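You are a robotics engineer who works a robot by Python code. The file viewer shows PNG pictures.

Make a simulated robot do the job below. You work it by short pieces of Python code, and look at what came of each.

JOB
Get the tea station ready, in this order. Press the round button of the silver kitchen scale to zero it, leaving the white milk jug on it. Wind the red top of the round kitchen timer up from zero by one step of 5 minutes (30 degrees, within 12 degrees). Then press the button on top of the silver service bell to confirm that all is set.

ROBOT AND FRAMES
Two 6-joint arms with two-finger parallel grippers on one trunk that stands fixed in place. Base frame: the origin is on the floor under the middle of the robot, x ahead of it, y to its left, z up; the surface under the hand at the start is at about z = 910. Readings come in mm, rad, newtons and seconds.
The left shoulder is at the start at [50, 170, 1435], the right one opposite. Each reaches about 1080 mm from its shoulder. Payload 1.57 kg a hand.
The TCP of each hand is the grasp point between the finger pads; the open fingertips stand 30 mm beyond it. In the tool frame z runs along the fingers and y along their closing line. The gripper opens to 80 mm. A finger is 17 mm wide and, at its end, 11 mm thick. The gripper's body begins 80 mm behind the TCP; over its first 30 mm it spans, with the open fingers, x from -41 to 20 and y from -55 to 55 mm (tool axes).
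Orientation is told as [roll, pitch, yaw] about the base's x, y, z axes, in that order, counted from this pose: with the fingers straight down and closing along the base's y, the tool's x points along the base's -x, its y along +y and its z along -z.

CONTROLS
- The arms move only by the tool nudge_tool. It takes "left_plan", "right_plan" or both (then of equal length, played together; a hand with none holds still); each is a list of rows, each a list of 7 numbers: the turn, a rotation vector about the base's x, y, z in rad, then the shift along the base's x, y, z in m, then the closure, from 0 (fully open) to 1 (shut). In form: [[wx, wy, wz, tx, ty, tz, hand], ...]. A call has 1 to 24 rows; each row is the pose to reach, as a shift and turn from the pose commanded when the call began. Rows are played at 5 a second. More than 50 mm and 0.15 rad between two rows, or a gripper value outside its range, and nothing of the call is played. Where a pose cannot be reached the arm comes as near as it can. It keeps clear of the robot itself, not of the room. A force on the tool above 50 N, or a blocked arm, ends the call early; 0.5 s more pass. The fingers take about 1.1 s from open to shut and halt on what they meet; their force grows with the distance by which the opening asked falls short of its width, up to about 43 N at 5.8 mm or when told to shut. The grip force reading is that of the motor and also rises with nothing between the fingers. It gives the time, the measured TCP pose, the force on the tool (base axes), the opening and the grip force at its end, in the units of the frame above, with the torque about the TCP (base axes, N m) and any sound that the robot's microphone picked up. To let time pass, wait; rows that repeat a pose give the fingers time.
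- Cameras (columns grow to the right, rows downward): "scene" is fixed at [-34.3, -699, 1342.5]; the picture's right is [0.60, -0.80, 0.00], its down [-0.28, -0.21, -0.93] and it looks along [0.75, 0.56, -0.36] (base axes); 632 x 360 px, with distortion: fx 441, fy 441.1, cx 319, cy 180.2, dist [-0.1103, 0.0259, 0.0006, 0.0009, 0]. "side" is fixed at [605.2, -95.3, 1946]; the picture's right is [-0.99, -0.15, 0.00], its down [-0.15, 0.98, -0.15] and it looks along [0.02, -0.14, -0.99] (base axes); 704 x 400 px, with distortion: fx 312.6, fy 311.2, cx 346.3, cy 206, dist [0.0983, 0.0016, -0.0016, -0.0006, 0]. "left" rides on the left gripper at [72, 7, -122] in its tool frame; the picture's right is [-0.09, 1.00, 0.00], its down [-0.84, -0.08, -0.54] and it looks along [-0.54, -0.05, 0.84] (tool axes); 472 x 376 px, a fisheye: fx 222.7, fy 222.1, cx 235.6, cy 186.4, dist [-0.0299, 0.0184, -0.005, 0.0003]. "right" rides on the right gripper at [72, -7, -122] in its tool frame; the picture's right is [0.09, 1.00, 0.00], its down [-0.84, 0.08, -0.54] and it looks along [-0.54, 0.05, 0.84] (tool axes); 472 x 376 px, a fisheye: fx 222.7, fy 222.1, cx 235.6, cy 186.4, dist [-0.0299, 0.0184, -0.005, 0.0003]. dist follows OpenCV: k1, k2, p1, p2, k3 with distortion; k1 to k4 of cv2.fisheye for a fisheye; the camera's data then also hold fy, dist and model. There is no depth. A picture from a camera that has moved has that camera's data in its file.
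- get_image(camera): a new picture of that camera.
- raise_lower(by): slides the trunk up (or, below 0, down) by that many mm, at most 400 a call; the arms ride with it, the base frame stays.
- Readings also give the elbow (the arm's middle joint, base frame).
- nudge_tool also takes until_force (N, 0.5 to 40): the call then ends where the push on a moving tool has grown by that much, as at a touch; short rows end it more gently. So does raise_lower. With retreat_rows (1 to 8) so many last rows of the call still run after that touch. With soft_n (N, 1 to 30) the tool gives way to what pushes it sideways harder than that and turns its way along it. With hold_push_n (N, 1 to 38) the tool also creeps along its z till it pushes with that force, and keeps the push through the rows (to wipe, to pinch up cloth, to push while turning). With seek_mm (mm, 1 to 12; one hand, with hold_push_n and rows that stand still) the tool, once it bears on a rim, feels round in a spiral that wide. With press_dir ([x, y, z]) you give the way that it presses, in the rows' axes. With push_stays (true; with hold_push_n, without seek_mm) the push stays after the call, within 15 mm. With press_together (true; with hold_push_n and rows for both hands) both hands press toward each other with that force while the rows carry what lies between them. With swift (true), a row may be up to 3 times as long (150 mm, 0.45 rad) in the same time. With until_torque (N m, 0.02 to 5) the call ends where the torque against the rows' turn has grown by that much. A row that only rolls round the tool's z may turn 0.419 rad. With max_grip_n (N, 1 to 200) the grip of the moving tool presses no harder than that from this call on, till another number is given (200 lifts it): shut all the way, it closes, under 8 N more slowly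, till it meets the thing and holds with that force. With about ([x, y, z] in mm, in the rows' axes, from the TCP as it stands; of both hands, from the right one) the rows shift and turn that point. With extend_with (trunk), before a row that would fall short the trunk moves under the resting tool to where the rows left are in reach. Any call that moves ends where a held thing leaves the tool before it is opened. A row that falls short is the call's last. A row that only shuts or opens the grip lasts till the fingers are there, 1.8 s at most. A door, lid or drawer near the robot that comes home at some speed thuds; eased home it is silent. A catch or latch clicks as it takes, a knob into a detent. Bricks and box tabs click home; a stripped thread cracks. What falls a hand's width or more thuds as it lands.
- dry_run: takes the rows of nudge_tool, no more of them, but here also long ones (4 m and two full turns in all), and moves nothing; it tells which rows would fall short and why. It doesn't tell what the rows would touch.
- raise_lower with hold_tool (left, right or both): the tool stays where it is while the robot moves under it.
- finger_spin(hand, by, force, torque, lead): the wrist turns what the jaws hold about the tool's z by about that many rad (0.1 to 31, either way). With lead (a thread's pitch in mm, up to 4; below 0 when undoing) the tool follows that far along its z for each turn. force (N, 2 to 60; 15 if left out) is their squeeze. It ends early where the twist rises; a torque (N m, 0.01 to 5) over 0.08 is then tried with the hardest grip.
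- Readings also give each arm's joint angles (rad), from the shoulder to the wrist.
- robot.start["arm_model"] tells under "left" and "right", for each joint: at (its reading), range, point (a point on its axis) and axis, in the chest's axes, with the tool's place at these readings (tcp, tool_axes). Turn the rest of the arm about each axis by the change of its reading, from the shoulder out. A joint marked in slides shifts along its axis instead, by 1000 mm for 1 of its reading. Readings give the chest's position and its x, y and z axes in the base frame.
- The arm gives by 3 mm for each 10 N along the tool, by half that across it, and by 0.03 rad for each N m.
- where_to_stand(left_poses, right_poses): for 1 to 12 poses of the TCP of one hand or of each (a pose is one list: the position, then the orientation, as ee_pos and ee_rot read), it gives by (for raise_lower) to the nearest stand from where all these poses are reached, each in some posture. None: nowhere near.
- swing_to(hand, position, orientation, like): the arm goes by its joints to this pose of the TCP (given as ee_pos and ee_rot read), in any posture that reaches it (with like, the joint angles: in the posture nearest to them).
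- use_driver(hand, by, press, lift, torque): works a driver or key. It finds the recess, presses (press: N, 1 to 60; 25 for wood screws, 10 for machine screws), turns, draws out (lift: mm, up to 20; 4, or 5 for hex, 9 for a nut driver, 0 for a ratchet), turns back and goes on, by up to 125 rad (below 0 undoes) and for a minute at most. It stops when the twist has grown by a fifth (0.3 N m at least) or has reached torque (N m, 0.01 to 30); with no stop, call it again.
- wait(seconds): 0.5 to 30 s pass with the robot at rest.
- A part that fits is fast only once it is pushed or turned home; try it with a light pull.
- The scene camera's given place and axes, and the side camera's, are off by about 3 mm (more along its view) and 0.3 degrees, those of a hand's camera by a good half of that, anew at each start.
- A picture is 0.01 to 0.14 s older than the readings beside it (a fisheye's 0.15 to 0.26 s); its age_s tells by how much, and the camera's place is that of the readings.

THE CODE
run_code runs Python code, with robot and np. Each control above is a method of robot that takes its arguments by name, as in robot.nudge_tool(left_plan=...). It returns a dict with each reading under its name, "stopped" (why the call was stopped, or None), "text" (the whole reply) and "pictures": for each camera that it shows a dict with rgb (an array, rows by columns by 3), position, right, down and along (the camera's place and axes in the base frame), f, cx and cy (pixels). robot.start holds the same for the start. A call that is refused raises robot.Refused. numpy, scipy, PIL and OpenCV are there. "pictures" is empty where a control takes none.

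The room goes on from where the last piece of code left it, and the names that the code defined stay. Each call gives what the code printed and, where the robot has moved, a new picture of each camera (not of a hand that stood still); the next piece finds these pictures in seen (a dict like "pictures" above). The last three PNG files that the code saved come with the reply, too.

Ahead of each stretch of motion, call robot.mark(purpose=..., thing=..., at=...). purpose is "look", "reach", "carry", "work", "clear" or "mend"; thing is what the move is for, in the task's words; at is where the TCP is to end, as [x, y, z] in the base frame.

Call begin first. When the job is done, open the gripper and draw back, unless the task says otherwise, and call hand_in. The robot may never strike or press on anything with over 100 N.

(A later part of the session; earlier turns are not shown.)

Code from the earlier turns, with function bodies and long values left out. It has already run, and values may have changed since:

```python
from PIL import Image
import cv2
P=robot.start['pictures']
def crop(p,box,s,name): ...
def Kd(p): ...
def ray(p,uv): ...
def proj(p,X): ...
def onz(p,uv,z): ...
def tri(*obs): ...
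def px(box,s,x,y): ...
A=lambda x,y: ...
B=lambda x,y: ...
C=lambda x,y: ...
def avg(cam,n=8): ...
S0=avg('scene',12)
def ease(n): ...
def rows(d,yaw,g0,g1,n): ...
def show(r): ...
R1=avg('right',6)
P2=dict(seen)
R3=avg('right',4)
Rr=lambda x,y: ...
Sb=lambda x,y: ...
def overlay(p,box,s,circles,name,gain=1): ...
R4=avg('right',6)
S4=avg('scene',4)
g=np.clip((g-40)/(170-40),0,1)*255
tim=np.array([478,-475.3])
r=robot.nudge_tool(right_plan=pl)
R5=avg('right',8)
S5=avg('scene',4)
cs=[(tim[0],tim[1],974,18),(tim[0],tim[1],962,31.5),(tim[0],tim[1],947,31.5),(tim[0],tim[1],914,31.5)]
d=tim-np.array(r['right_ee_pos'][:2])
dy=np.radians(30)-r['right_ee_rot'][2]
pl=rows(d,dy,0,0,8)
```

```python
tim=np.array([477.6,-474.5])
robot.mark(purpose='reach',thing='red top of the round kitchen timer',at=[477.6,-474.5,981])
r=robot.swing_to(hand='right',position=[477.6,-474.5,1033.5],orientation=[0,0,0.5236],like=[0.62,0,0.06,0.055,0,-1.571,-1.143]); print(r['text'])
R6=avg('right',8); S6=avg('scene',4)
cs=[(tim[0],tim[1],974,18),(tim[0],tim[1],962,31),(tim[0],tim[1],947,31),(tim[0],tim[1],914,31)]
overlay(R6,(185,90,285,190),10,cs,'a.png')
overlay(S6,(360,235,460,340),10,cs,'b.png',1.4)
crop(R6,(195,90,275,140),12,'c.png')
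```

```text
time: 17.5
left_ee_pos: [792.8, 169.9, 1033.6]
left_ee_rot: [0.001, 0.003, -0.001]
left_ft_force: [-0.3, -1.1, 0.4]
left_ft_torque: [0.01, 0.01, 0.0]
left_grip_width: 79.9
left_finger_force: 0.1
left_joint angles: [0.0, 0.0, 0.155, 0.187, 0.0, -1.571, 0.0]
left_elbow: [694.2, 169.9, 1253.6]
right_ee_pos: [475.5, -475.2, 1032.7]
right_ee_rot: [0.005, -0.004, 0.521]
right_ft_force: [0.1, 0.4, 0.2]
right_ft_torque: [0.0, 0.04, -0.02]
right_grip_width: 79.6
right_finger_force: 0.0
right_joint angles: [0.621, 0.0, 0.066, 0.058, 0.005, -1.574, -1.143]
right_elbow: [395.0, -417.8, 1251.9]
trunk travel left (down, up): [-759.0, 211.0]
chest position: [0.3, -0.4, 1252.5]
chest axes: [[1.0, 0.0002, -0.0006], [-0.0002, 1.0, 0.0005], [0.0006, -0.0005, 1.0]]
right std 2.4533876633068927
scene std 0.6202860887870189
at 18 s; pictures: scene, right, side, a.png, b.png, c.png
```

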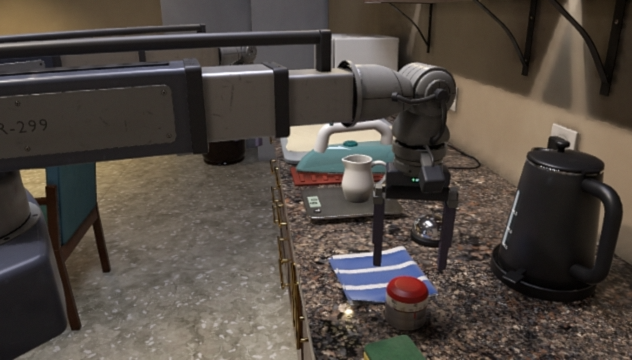

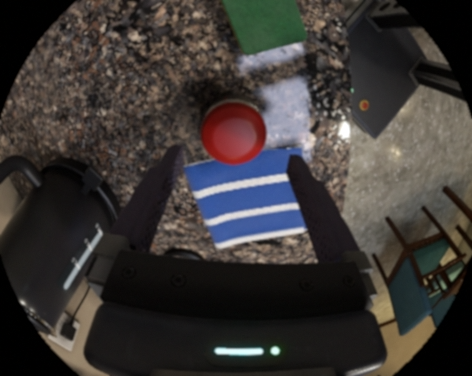

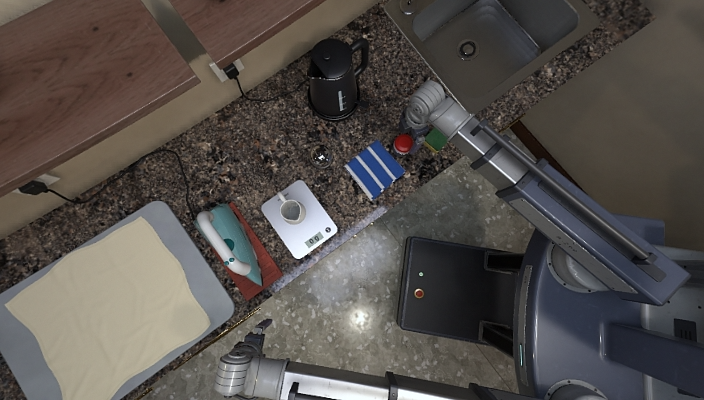

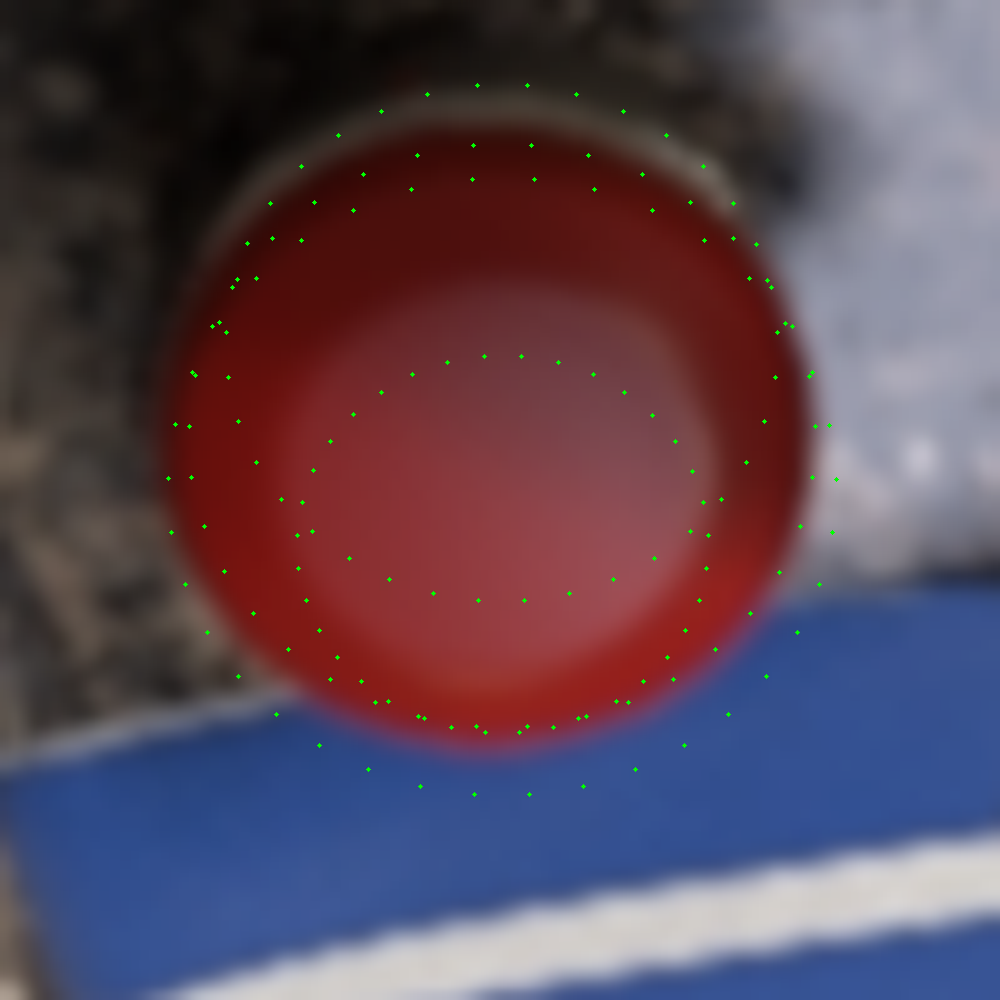

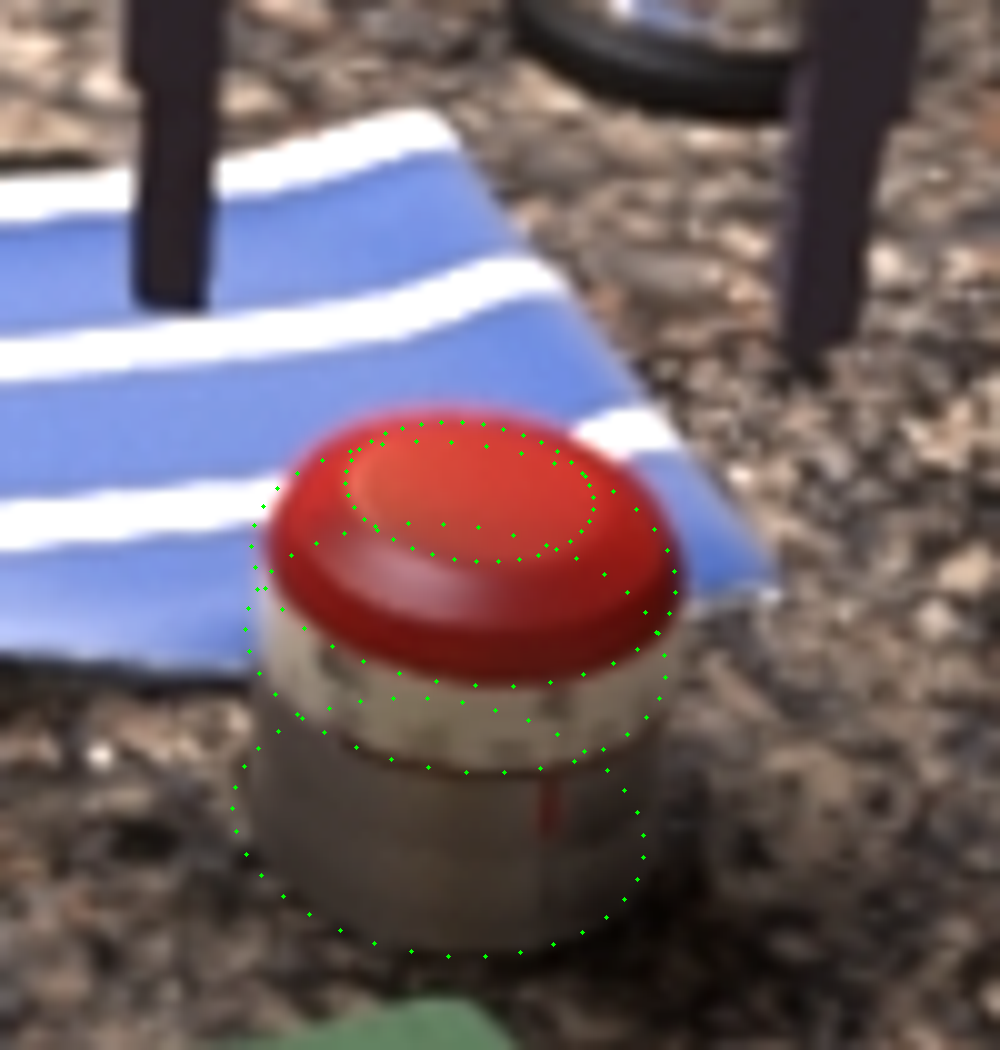

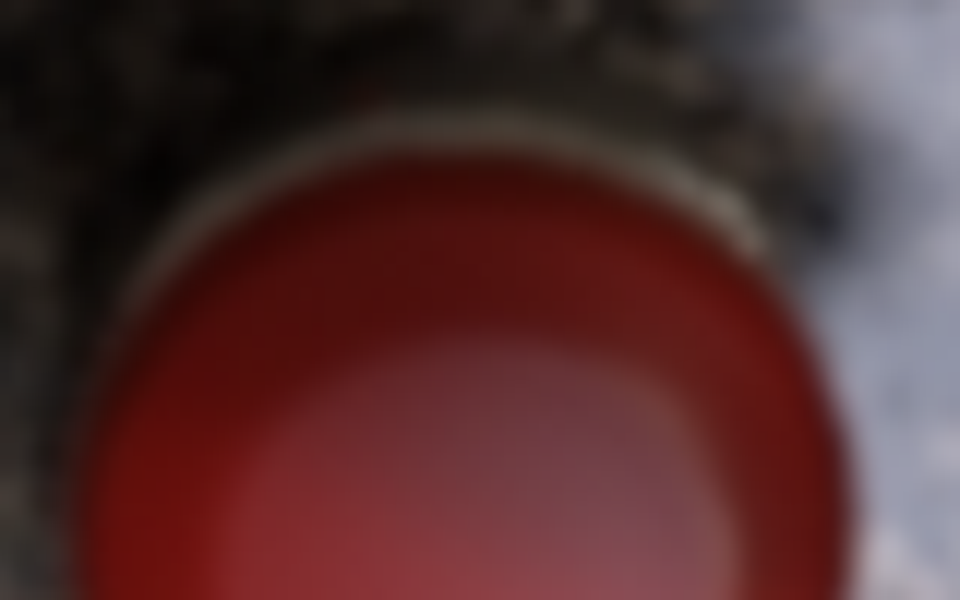

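```python
from scipy.optimize import least_squares
def redc(p,near):
    f=p.get('fl',p['rgb']).astype(np.float32); s=4
    f=cv2.resize(f,None,fx=s,fy=s,interpolation=cv2.INTER_CUBIC)
    m=((f[...,0]>2.0*f[...,1])&(f[...,0]>1.5*f[...,2])&(f[...,0]>30)).astype(np.uint8)
    cs_,_=cv2.findContours(m,cv2.RETR_EXTERNAL,cv2.CHAIN_APPROX_NONE)
    c=min([c for c in cs_ if cv2.contourArea(c)>3000],key=lambda c:np.linalg.norm(c.reshape(-1,2).mean(0)/s-near))
    c=(cv2.convexHull(c).reshape(-1,2)+.5)/s-.5
    return c[c[:,1]>1.5]
views={'R0':P['right'],'R4':R4,'R5':R5,'R6':R6}
con={k:redc(p,proj(p,[477,-475,965])[0]) for k,p in views.items()}
for z in (955,960,965):
  for k,p in views.items():
    X=np.array([onz(p,u,z)[:2] for u in con[k]])
    s=least_squares(lambda q:np.linalg.norm(X-q[:2],axis=1)-q[2],[477,-475,31])
    print(z,k,s.x.round(1),np.std(s.fun).round(2))
print(R6['position'],seen['right']['position'])
from scipy.spatial.transform import Rotation as Ro
def toolR(rpy): return Ro.from_euler('xyz',rpy).as_matrix()@np.diag([-1,1,-1])
def fingers(p,r,box,s,name,gain=1.5):
    Rt=toolR(r['right_ee_rot']); t=np.array(r['right_ee_pos']); w=r['right_grip_width']/2
    pts=[t+Rt@np.array([x,sg*y,30]) for x in(-8.5,8.5) for sg in(-1,1) for y in(w,w+11)]
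    im=Image.fromarray(np.clip(p['rgb'].astype(float)*gain,0,255).astype(np.uint8)).crop(box); im=np.array(im.resize((im.width*s,im.height*s),Image.BICUBIC))
    for q in ((proj(p,pts)-box[:2]+.5)*s-.5).round().astype(int): cv2.circle(im,tuple(int(a) for a in q),3,(0,255,0),-1)
    Image.fromarray(im).save(name)
fingers(S6,r,(360,235,460,340),10,'a.png')
fingers(R6,r,(155,90,315,190),6,'b.png',2)
```

```text
955 R0 [ 478.7 -477.1   31.3] 0.76
955 R4 [ 476.3 -480.    33.2] 0.38
955 R5 [ 477.6 -477.2   32.3] 0.43
955 R6 [ 476.4 -477.7   31.3] 0.27
960 R0 [ 476.9 -477.1   30.9] 0.75
960 R4 [ 476.9 -476.8   32.4] 0.37
960 R5 [ 477.5 -475.6   31.5] 0.42
960 R6 [ 474.9 -478.7   30.5] 0.27
965 R0 [ 475.1 -477.    30.5] 0.74
965 R4 [ 477.6 -473.6   31.5] 0.36
965 R5 [ 477.3 -474.    30.7] 0.4
965 R6 [ 473.5 -479.7   29.7] 0.26
[ 417.4 -517.1 1155. ] [ 417.4 -517.1 1155. ]
at 18 s; pictures: a.png, b.png
```

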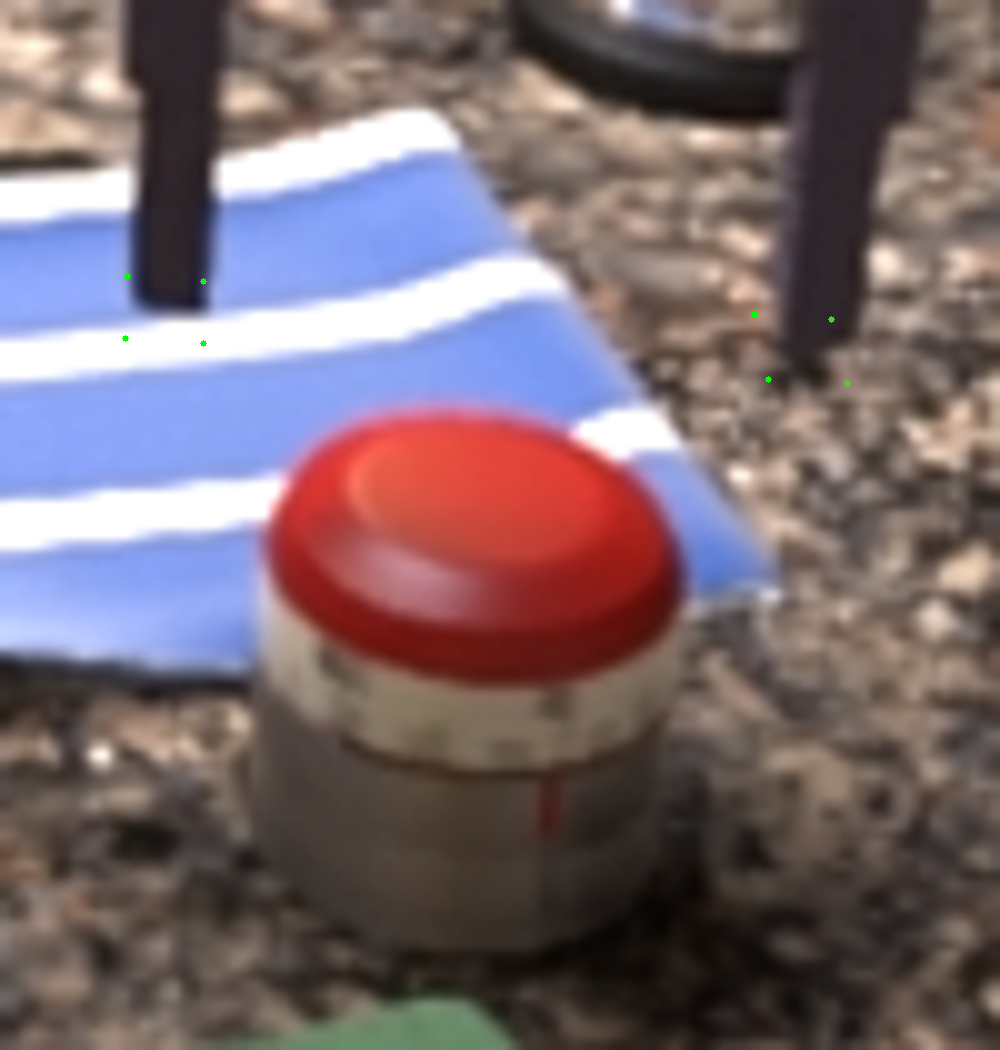

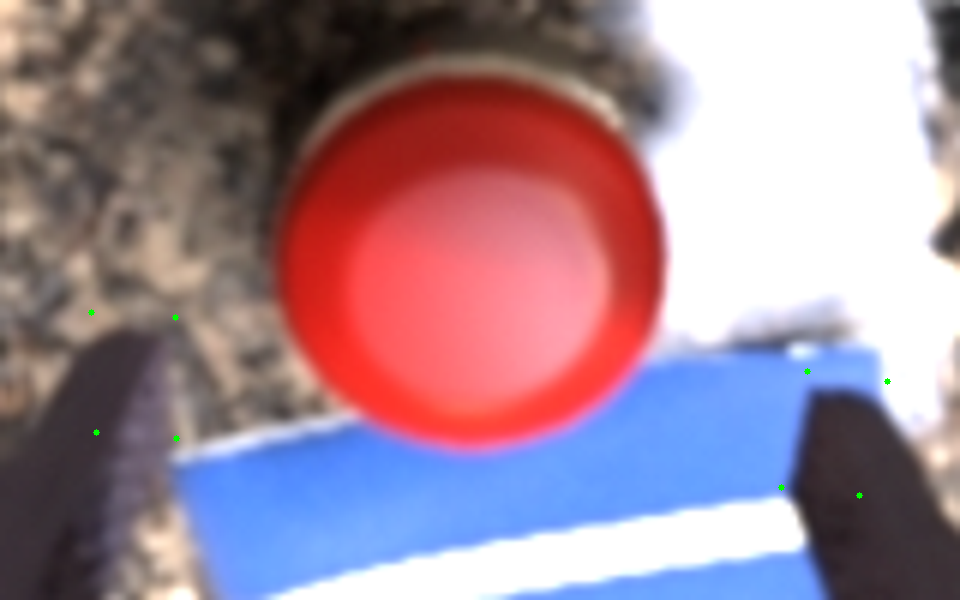

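```python
robot.mark(purpose='reach',thing='red top of the round kitchen timer',at=[476.5,-477,978])
r=robot.raise_lower(by=-55); print(r['text'])
R7=robot.get_image(camera='right')['pictures']['right']
c=redc(R7,proj(R7,[477,-475,965])[0])
for z in (955,958,961):
    X=np.array([onz(R7,u,z)[:2] for u in c]); s=least_squares(lambda q:np.linalg.norm(X-q[:2],axis=1)-q[2],[477,-475,31]); print(z,s.x.round(1),np.std(s.fun).round(2))
S7=avg('scene',3)
fingers(S7,r,(360,235,460,340),10,'a.png')
crop(np.clip(avg('right',8)['fl']*2,0,255).astype(np.uint8),(180,90,290,150),9,'b.png')
```

```text
time: 18.6
left_ee_pos: [794.4, 169.6, 976.8]
left_ee_rot: [0.002, 0.003, -0.001]
left_ft_force: [0.0, -0.1, -0.7]
left_ft_torque: [0.01, -0.01, 0.0]
left_grip_width: 79.9
left_finger_force: 0.0
left_joint angles: [0.0, 0.0, 0.155, 0.187, 0.0, -1.571, 0.0]
left_elbow: [692.5, 170.7, 1200.4]
right_ee_pos: [477.7, -473.7, 977.7]
right_ee_rot: [0.003, 0.001, 0.519]
right_ft_force: [0.6, 0.3, -0.4]
right_ft_torque: [0.03, 0.01, -0.01]
right_grip_width: 79.6
right_finger_force: 0.1
right_joint angles: [0.62, 0.0, 0.066, 0.058, 0.002, -1.573, -1.14]
right_elbow: [393.3, -416.3, 1200.0]
trunk travel left (down, up): [-704.0, 266.0]
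chest position: [1.1, 0.4, 1198.1]
chest axes: [[1.0, 0.0, -0.0007], [0.0, 1.0, 0.0005], [0.0007, -0.0005, 1.0]]
955 [ 478.9 -475.4   30.9] 0.5
958 [ 477.6 -476.3   30.3] 0.49
961 [ 476.4 -477.1   29.7] 0.48
scene std 0.5532071754541869
right std 1.9646296174630669
at 19 s; pictures: scene, right, left, side, a.png, b.png
```

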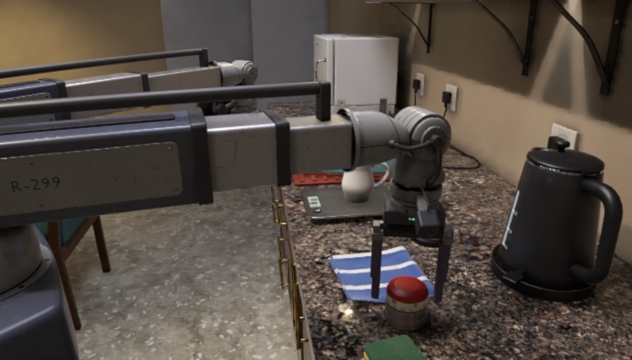

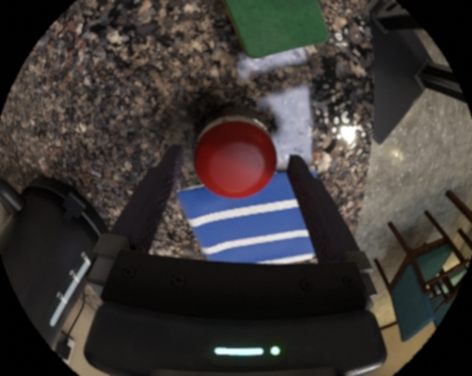

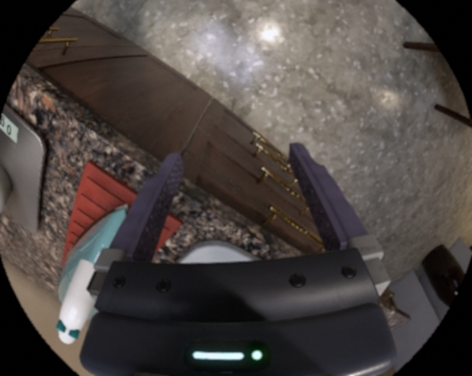

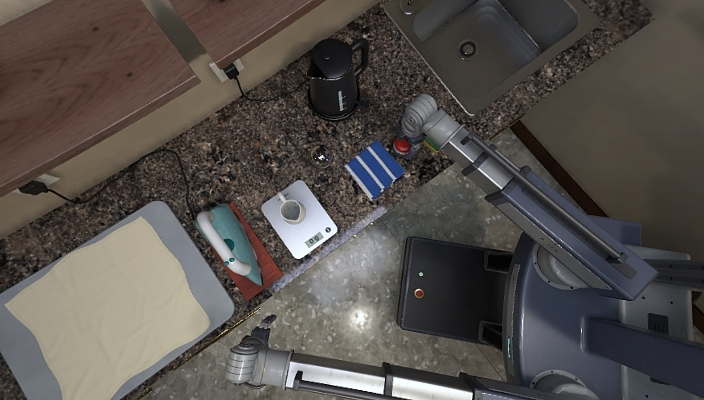

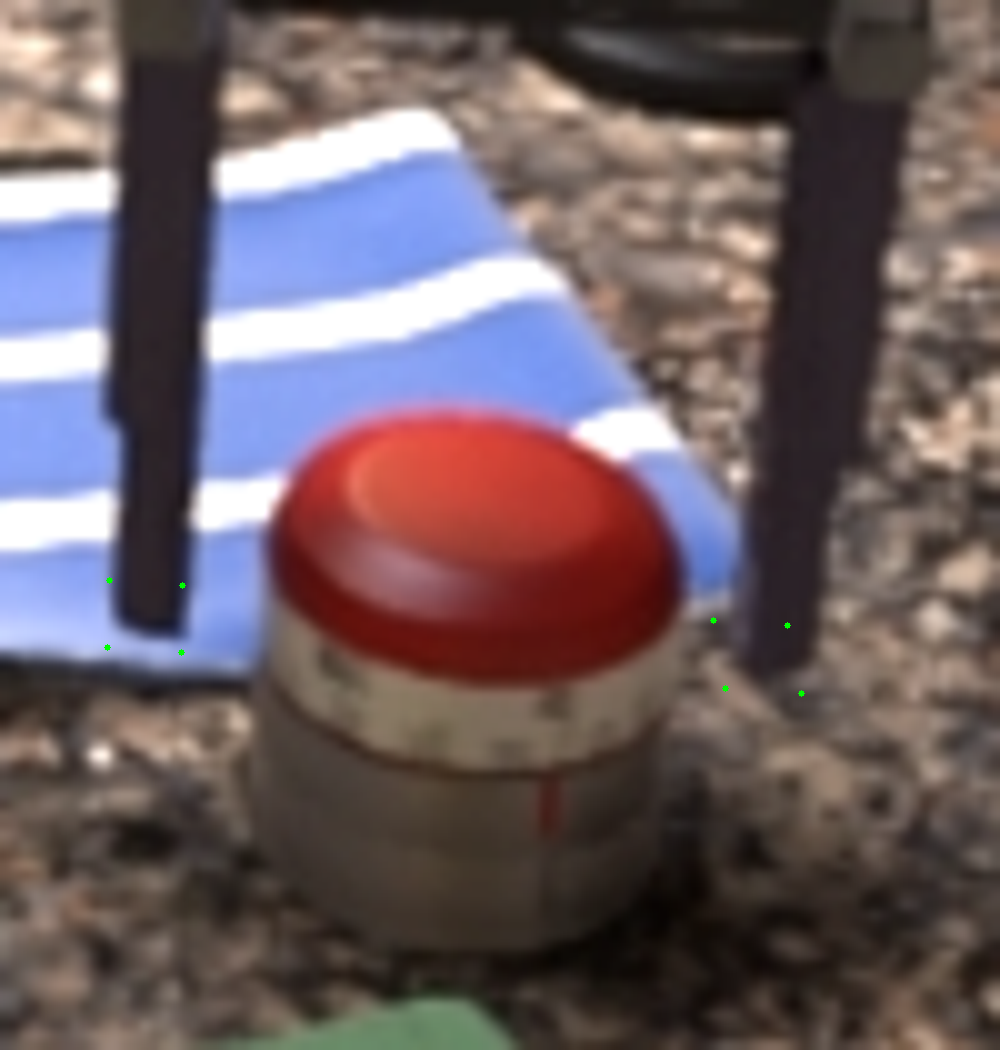

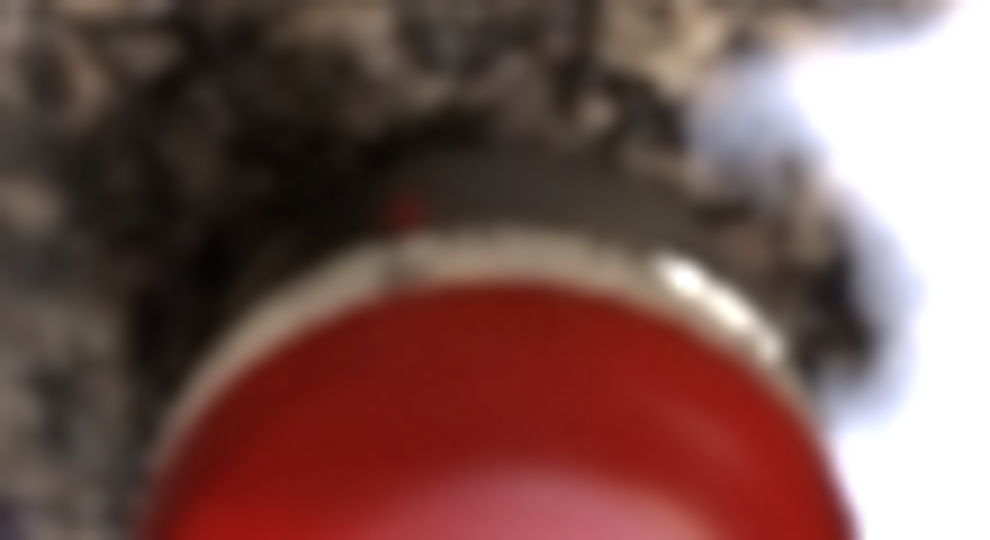

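```python
robot.mark(purpose='reach',thing='red top of the round kitchen timer',at=[478,-475.6,978])
r=robot.nudge_tool(right_plan=[[0,0,0,0.0004,-0.0011,0,0.12],[0,0,0,0.0004,-0.0011,0,1]],max_grip_n=20); print(r['text'])
def zwin(pl):
    ok=[dz for dz in np.arange(-4,4.01,.5) if robot.dry_run(right_plan=[q[:5]+[float(dz)/1000,q[6]] for q in pl])['text'].startswith('every')]
    print('ok dz',ok); return ok
turn=rows([0,0],-np.radians(31),1,1,8)
zwin(turn)
S8=avg('scene',3); fingers(S8,r,(360,235,460,340),10,'a.png')
```

```text
time: 20.3
left_ee_pos: [793.4, 170.0, 977.8]
left_ee_rot: [0.001, 0.003, -0.001]
left_ft_force: [-0.1, -0.5, 0.9]
left_ft_torque: [0.02, -0.02, 0.01]
left_grip_width: 79.9
left_finger_force: 0.0
left_joint angles: [0.0, 0.0, 0.155, 0.187, 0.0, -1.571, 0.0]
left_elbow: [692.5, 170.7, 1200.4]
right_ee_pos: [478.3, -474.9, 977.5]
right_ee_rot: [-0.001, 0.0, 0.52]
right_ft_force: [-0.5, -0.5, 0.8]
right_ft_torque: [-0.05, -0.02, 0.0]
right_grip_width: 61.1
right_finger_force: 16.6
right_joint angles: [0.62, 0.0, 0.066, 0.059, 0.0, -1.571, -1.14]
right_elbow: [393.3, -416.3, 1200.0]
right joints allow a turn about the tool's z of: [4.014, -1.745]
trunk travel left (down, up): [-704.0, 266.0]
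chest position: [0.2, -0.5, 1199.3]
chest axes: [[1.0, 0.0, -0.0005], [0.0, 1.0, 0.0004], [0.0005, -0.0004, 1.0]]
ok dz [np.float64(-2.0), np.float64(-1.5), np.float64(-1.0), np.float64(-0.5), np.float64(0.0), np.float64(0.5), np.float64(1.0), np.float64(1.5), np.float64(2.0)]
scene std 0.5537006641779849
at 20 s; pictures: scene, right, side, a.png
```

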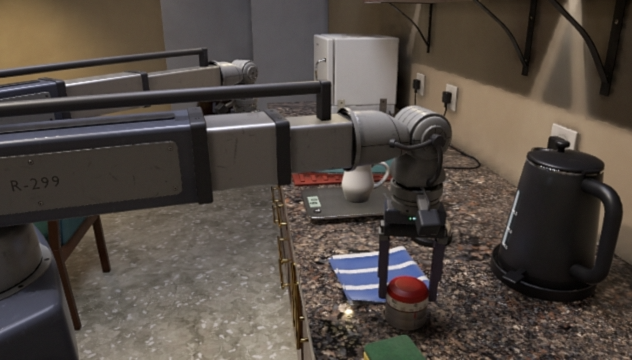

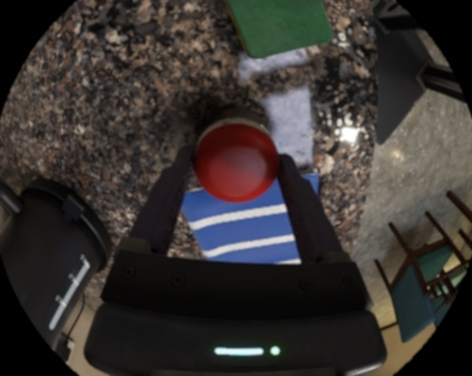

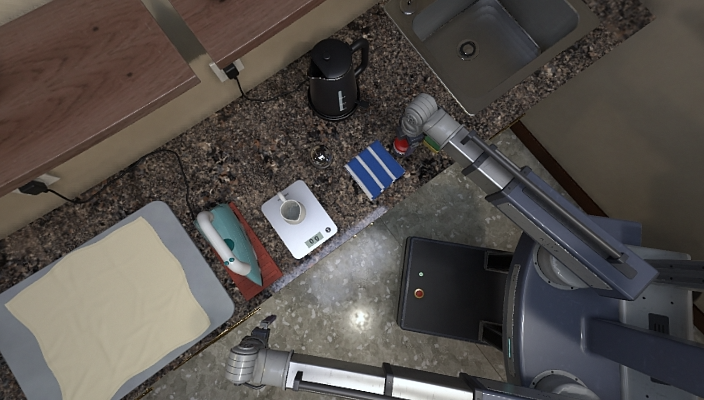

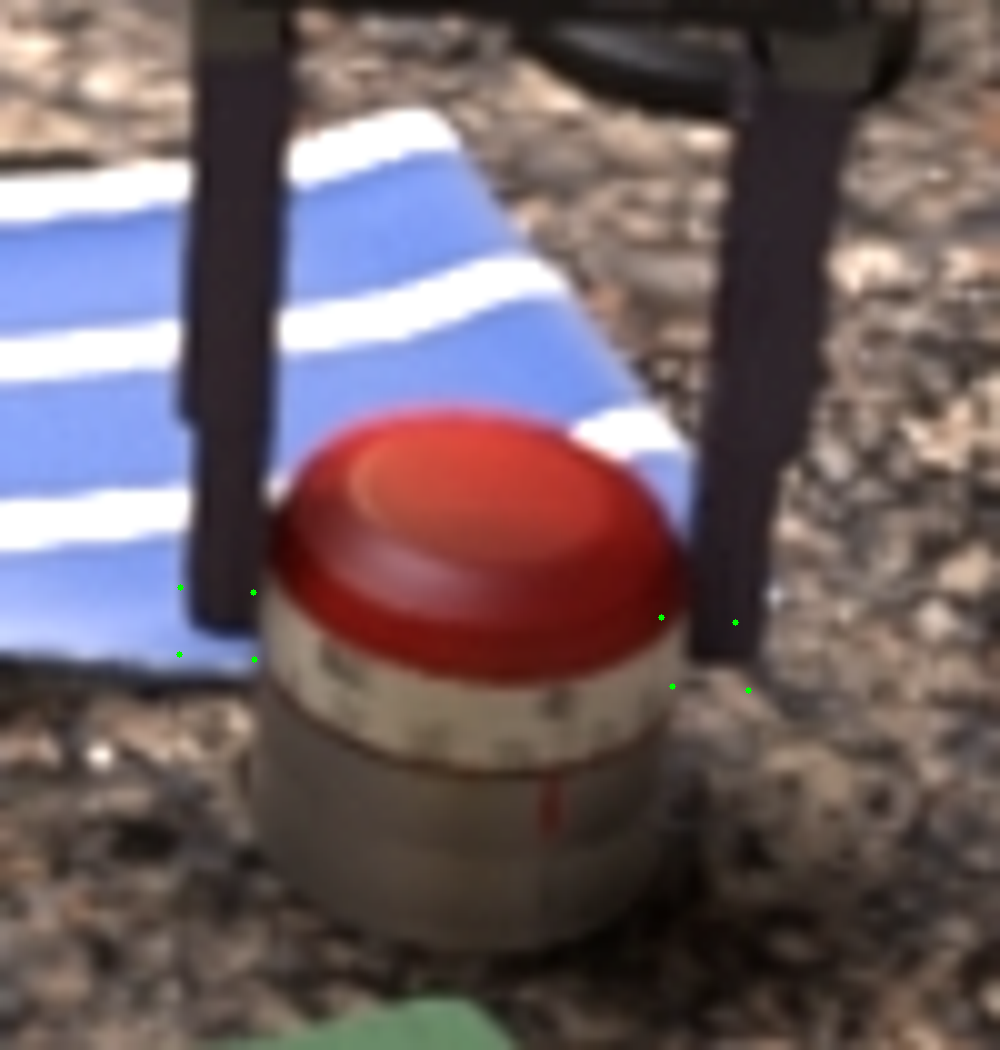

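```python
robot.mark(purpose='work',thing='red top of the round kitchen timer',at=[478,-475.3,976])
r=robot.raise_lower(by=-2); show(r)
if r['stopped'] is None and r['right_ft_force'][2]<20:
    r=robot.nudge_tool(right_plan=turn,until_torque=0.2); print(r['text'])
S9=avg('scene',4); fingers(S9,r,(360,235,460,340),10,'a.png')
R9=avg('right',8)
crop(np.clip(R9['fl']*2,0,255).astype(np.uint8),(180,90,290,150),9,'b.png')
```

```text
{'stopped': None, 'time': 20.9, 'left_ee_pos': [792.0, 171.4, 977.9], 'left_ft_force': [0.1, -1.2, -0.6], 'right_ee_pos': [478.0, -474.7, 977.0], 'right_ee_rot': [-0.006, -0.004, 0.521], 'right_ft_force': [3.5, -2.4, 23.4], 'right_ft_torque': [-0.06, -0.09, -0.01], 'right_grip_width': 61.5, 'right_finger_force': 17.8, 'right_joint angles': [0.621, 0.0, 0.066, 0.059, 0.0, -1.566, -1.141], 'right_elbow': [398.3, -417.2, 1199.0]}
scene std 0.6207563679616879
right std 2.7496526343640237
at 21 s; pictures: scene, side, a.png, b.png
```

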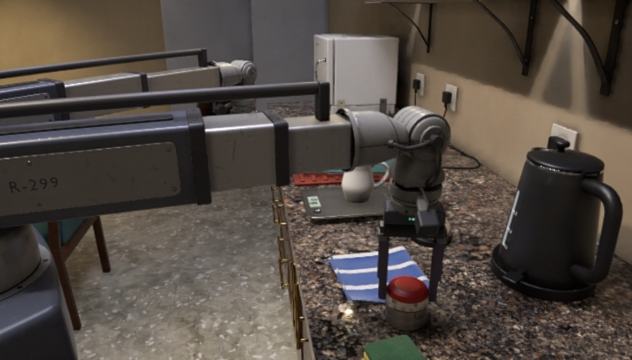

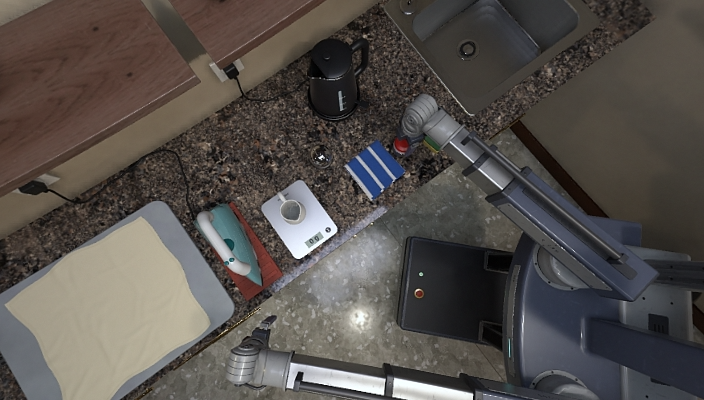

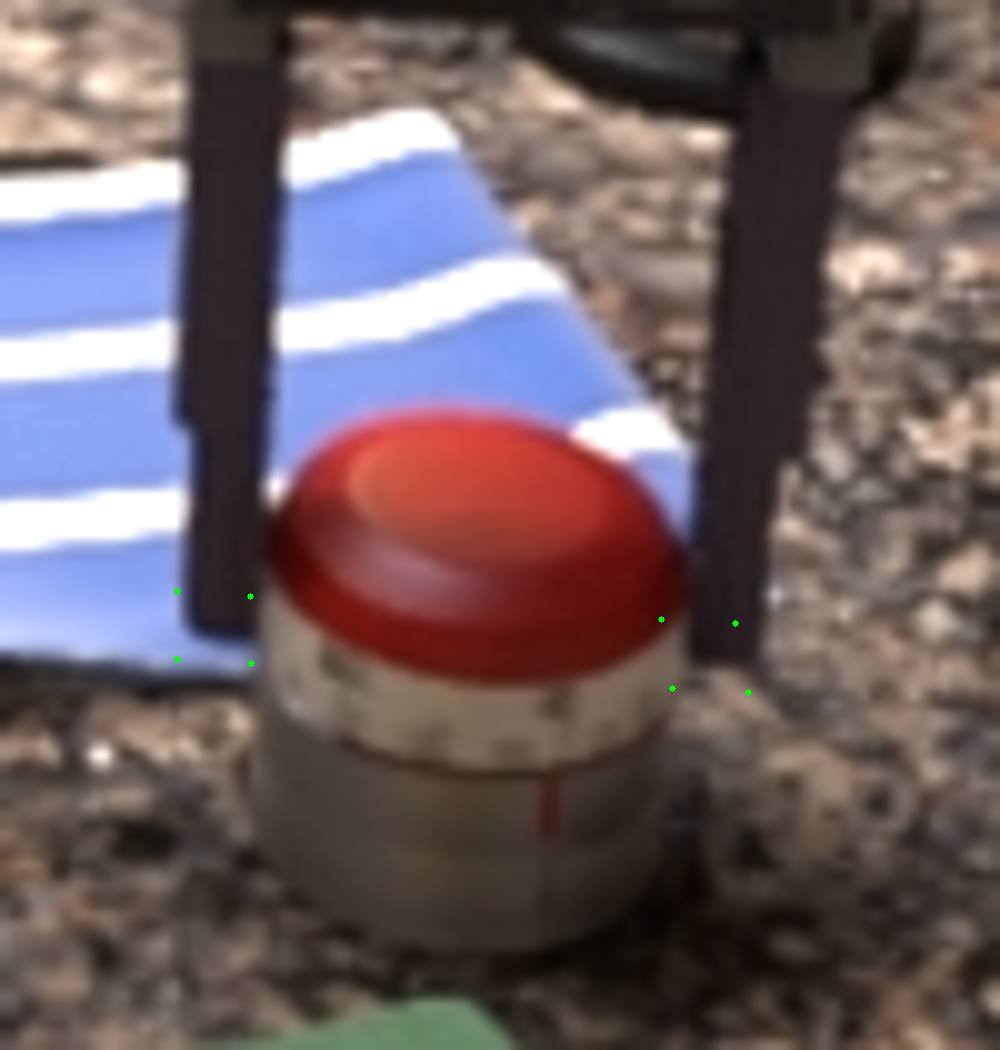

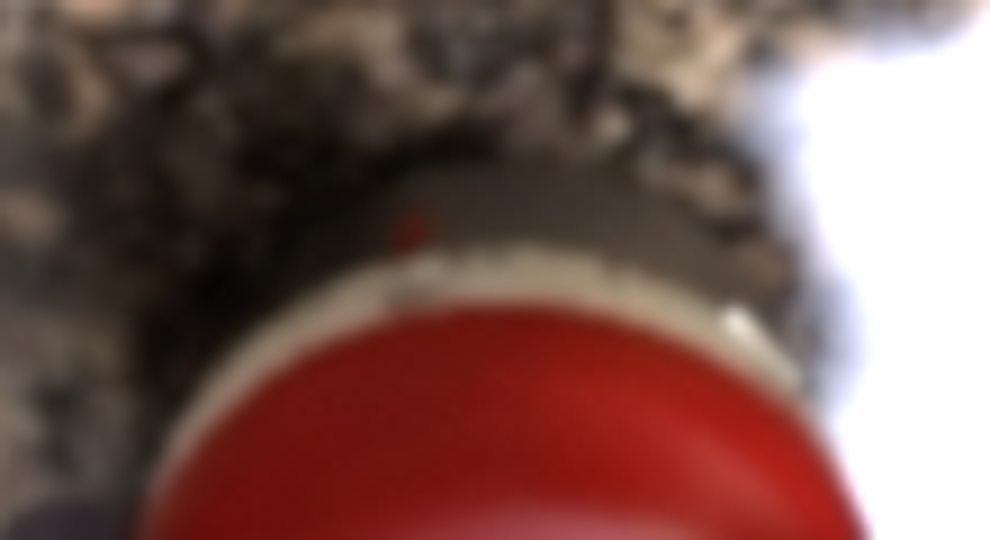

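```python
ok=zwin(turn); dz=float(np.mean(ok))
robot.mark(purpose='work',thing='red top of the round kitchen timer',at=[478,-475,977])
r=robot.nudge_tool(right_plan=[q[:5]+[dz/1000,1] for q in turn],until_torque=0.2); print(r['text'])
S10=avg('scene',4); fingers(S10,r,(360,235,460,340),10,'a.png')
R10=avg('right',8)
crop(np.clip(R10['fl']*2,0,255).astype(np.uint8),(180,90,290,170),9,'b.png')
```

```text
ok dz [np.float64(-2.0), np.float64(-1.5), np.float64(-1.0), np.float64(-0.5), np.float64(0.0), np.float64(0.5), np.float64(1.0), np.float64(1.5), np.float64(2.0), np.float64(2.5)]
time: 22.9
left_ee_pos: [793.3, 170.4, 975.7]
left_ee_rot: [0.001, 0.001, -0.001]
left_ft_force: [0.2, -0.2, -0.3]
left_ft_torque: [0.03, 0.03, -0.01]
left_grip_width: 79.9
left_finger_force: 0.2
left_joint angles: [0.002, 0.0, 0.155, 0.187, 0.0, -1.571, -0.002]
left_elbow: [691.7, 172.7, 1194.9]
right_ee_pos: [478.1, -475.4, 977.9]
right_ee_rot: [-0.008, -0.002, -0.014]
right_ft_force: [2.4, -2.6, 16.4]
right_ft_torque: [-0.01, 0.06, 0.04]
right_grip_width: 61.2
right_finger_force: 17.1
right_joint angles: [0.618, 0.0, 0.066, 0.059, -0.003, -1.566, -0.604]
right_elbow: [397.5, -415.4, 1199.9]
right joints allow a turn about the tool's z of: [3.491, -2.269]
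trunk travel left (down, up): [-702.0, 268.0]
chest position: [0.4, 0.4, 1197.4]
chest axes: [[1.0, 0.0, 0.0001], [0.0, 1.0, -0.0001], [-0.0001, 0.0001, 1.0]]
scene std 0.619203462606796
right std 2.572586169883861
at 23 s; pictures: scene, right, side, a.png, b.png
```

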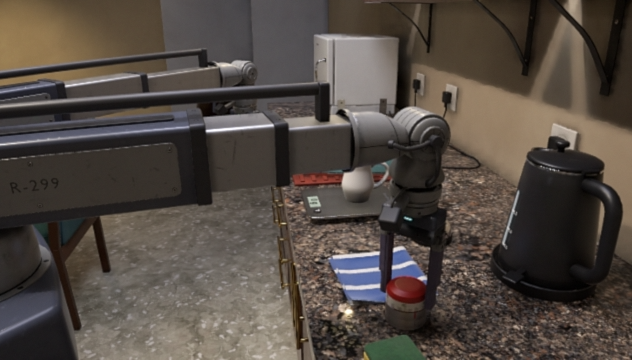

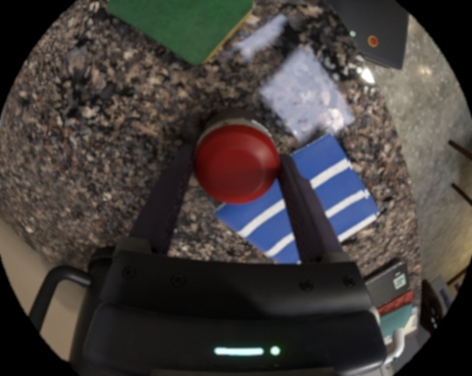

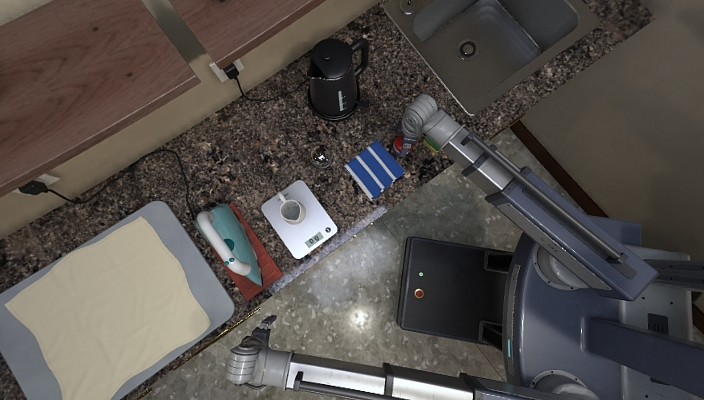

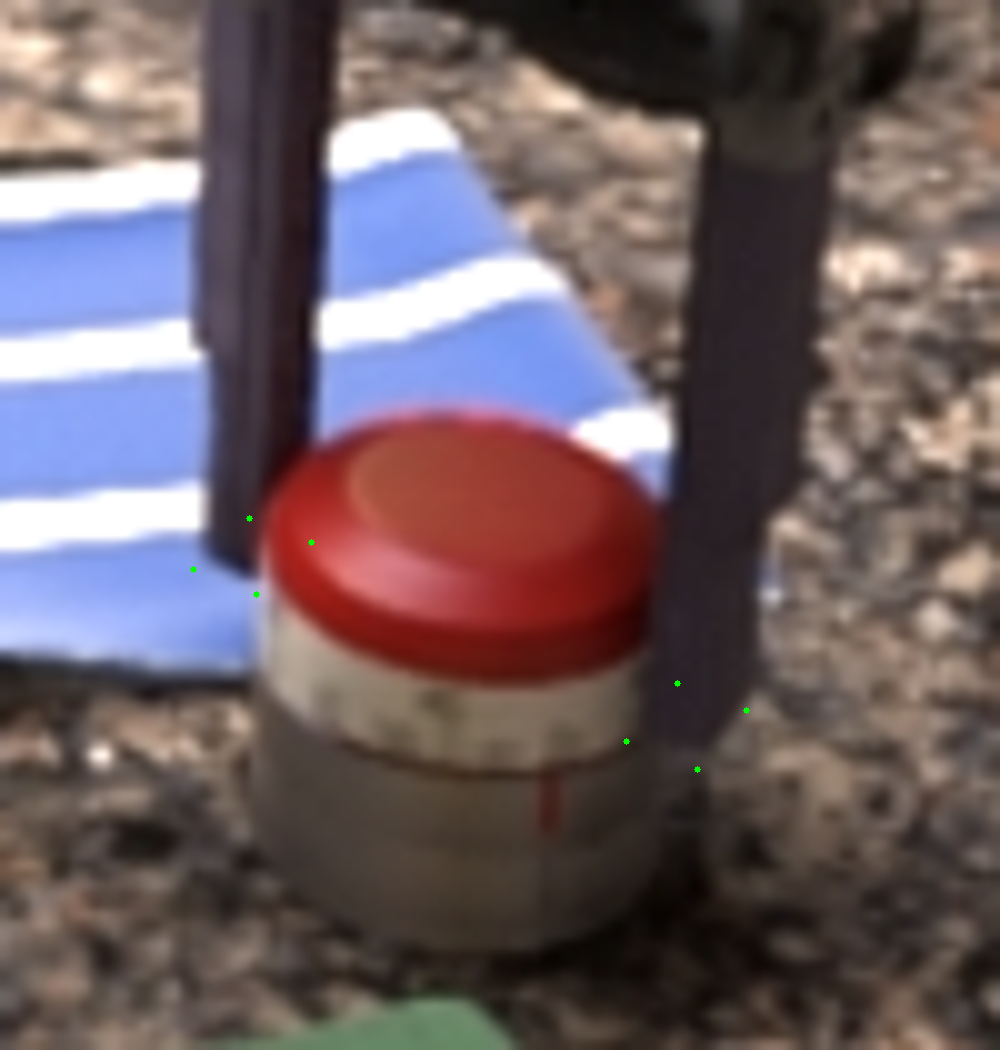

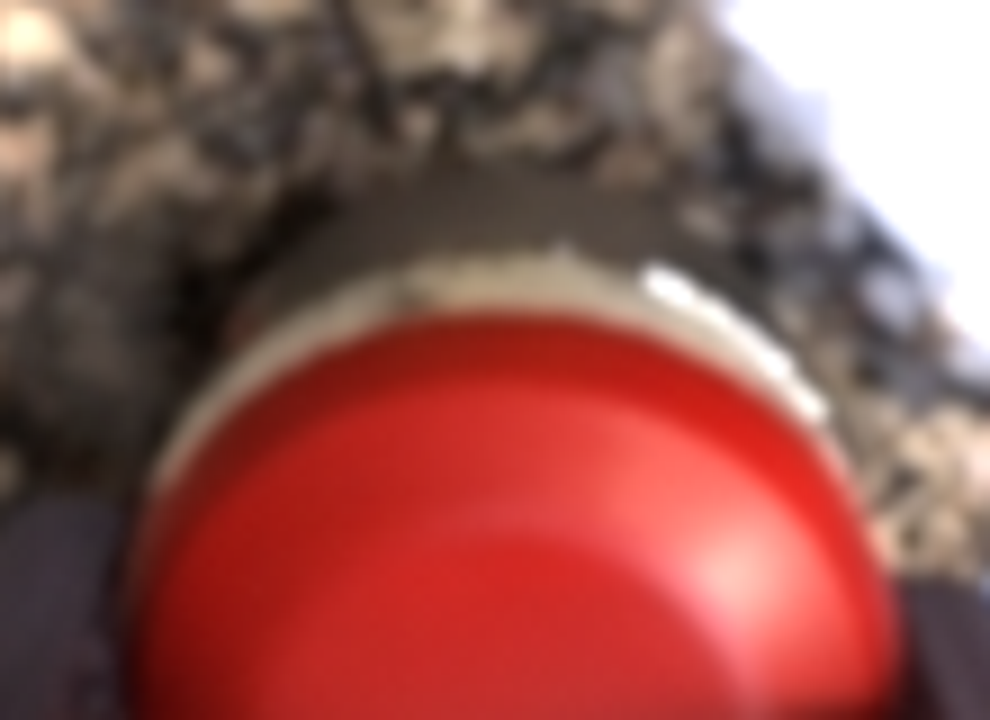

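```python
robot.mark(purpose='clear',thing='red top of the round kitchen timer',at=[478,-475,1036])
r=robot.nudge_tool(right_plan=[[0,0,0,0,0,0,0]]); show(r)
if r['right_grip_width']>75:
    r=robot.raise_lower(by=60); print(r['text'])
S11=avg('scene',4)
def unwrap(p,c,rad=31):
    a=np.radians(np.arange(130,280,.15)); z=np.arange(965,930,-.15)
    Aa,Z=np.meshgrid(a,z)
    u=proj(p,np.c_[c[0]+rad*np.cos(Aa.ravel()),c[1]+rad*np.sin(Aa.ravel()),Z.ravel()]).astype(np.float32).reshape(*Aa.shape,2)
    im=np.clip(cv2.remap(p['fl'].astype(np.float32),u[...,0],u[...,1],cv2.INTER_CUBIC)*1.8,0,255).astype(np.uint8)
    for d in range(130,280,10): x=int((d-130)/.15); cv2.line(im,(x,0),(x,10),(0,255,0)); cv2.putText(im,str(d),(x,22),0,.4,(0,255,0))
    return im
Image.fromarray(np.vstack([unwrap(S0,(478,-475.5)),unwrap(S11,(478,-475.5))])).save('a.png')
bell=[738.7,-398.5]
def bellviews(bell,top,name):
    cs=[(*bell,911,41),(*bell,923,41),(*bell,top,6)]
    ims=[]
    for p in (R1,P2['right'],R3,P['right'],S0,P['side']):
        c=proj(p,[*bell,940])[0]; dist=np.linalg.norm(np.array([*bell,940])-p['position']); h=int(60*p['f']/dist)
        box=(int(c[0])-h,int(c[1])-h,int(c[0])+h,int(c[1])+h)
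        overlay(p,box,max(1,round(250/h)),cs,'/tmp/t.bmp',1.2); ims.append(np.array(Image.open('/tmp/t.bmp').resize((500,500))))
    Image.fromarray(np.vstack([np.hstack(ims[:3]),np.hstack(ims[3:])])).save(name)
bellviews(bell,968,'b.png')
```

```text
{'stopped': None, 'time': 24.0, 'left_ee_pos': [793.1, 170.0, 976.1], 'left_ft_force': [0.0, -0.3, -0.2], 'right_ee_pos': [478.3, -475.8, 975.7], 'right_ee_rot': [-0.005, -0.002, -0.015], 'right_ft_force': [0.4, 0.2, 0.5], 'right_mean force': [-0.45, -0.67, 5.39], 'right_ft_torque': [0.0, -0.01, 0.03], 'right_grip_width': 79.8, 'right_finger_force': 0.1, 'right_joint angles': [0.62, 0.0, 0.066, 0.059, -0.003, -1.566, -0.602], 'right_elbow': [397.5, -415.4, 1199.9]}
time: 25.3
left_ee_pos: [792.8, 170.5, 1036.5]
left_ee_rot: [0.002, 0.003, -0.001]
left_ft_force: [-0.2, 0.3, -0.2]
left_ft_torque: [-0.01, 0.05, 0.01]
left_grip_width: 79.9
left_finger_force: 0.0
left_joint angles: [0.0, 0.0, 0.155, 0.187, 0.0, -1.571, 0.0]
left_elbow: [691.2, 169.3, 1257.6]
right_ee_pos: [478.3, -476.4, 1035.1]
right_ee_rot: [-0.005, -0.002, -0.015]
right_ft_force: [0.1, 0.2, -0.2]
right_ft_torque: [-0.02, 0.0, 0.02]
right_grip_width: 79.8
right_finger_force: 0.0
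right_joint angles: [0.62, 0.0, 0.066, 0.059, -0.003, -1.566, -0.604]
right_elbow: [396.3, -416.2, 1260.3]
trunk travel left (down, up): [-762.0, 208.0]
chest position: [1.5, -0.9, 1256.3]
chest axes: [[1.0, 0.0, -0.0006], [0.0, 1.0, 0.0005], [0.0006, -0.0005, 1.0]]
scene std 0.620118449764705
at 25 s; pictures: scene, right, left, side, a.png, b.png
```

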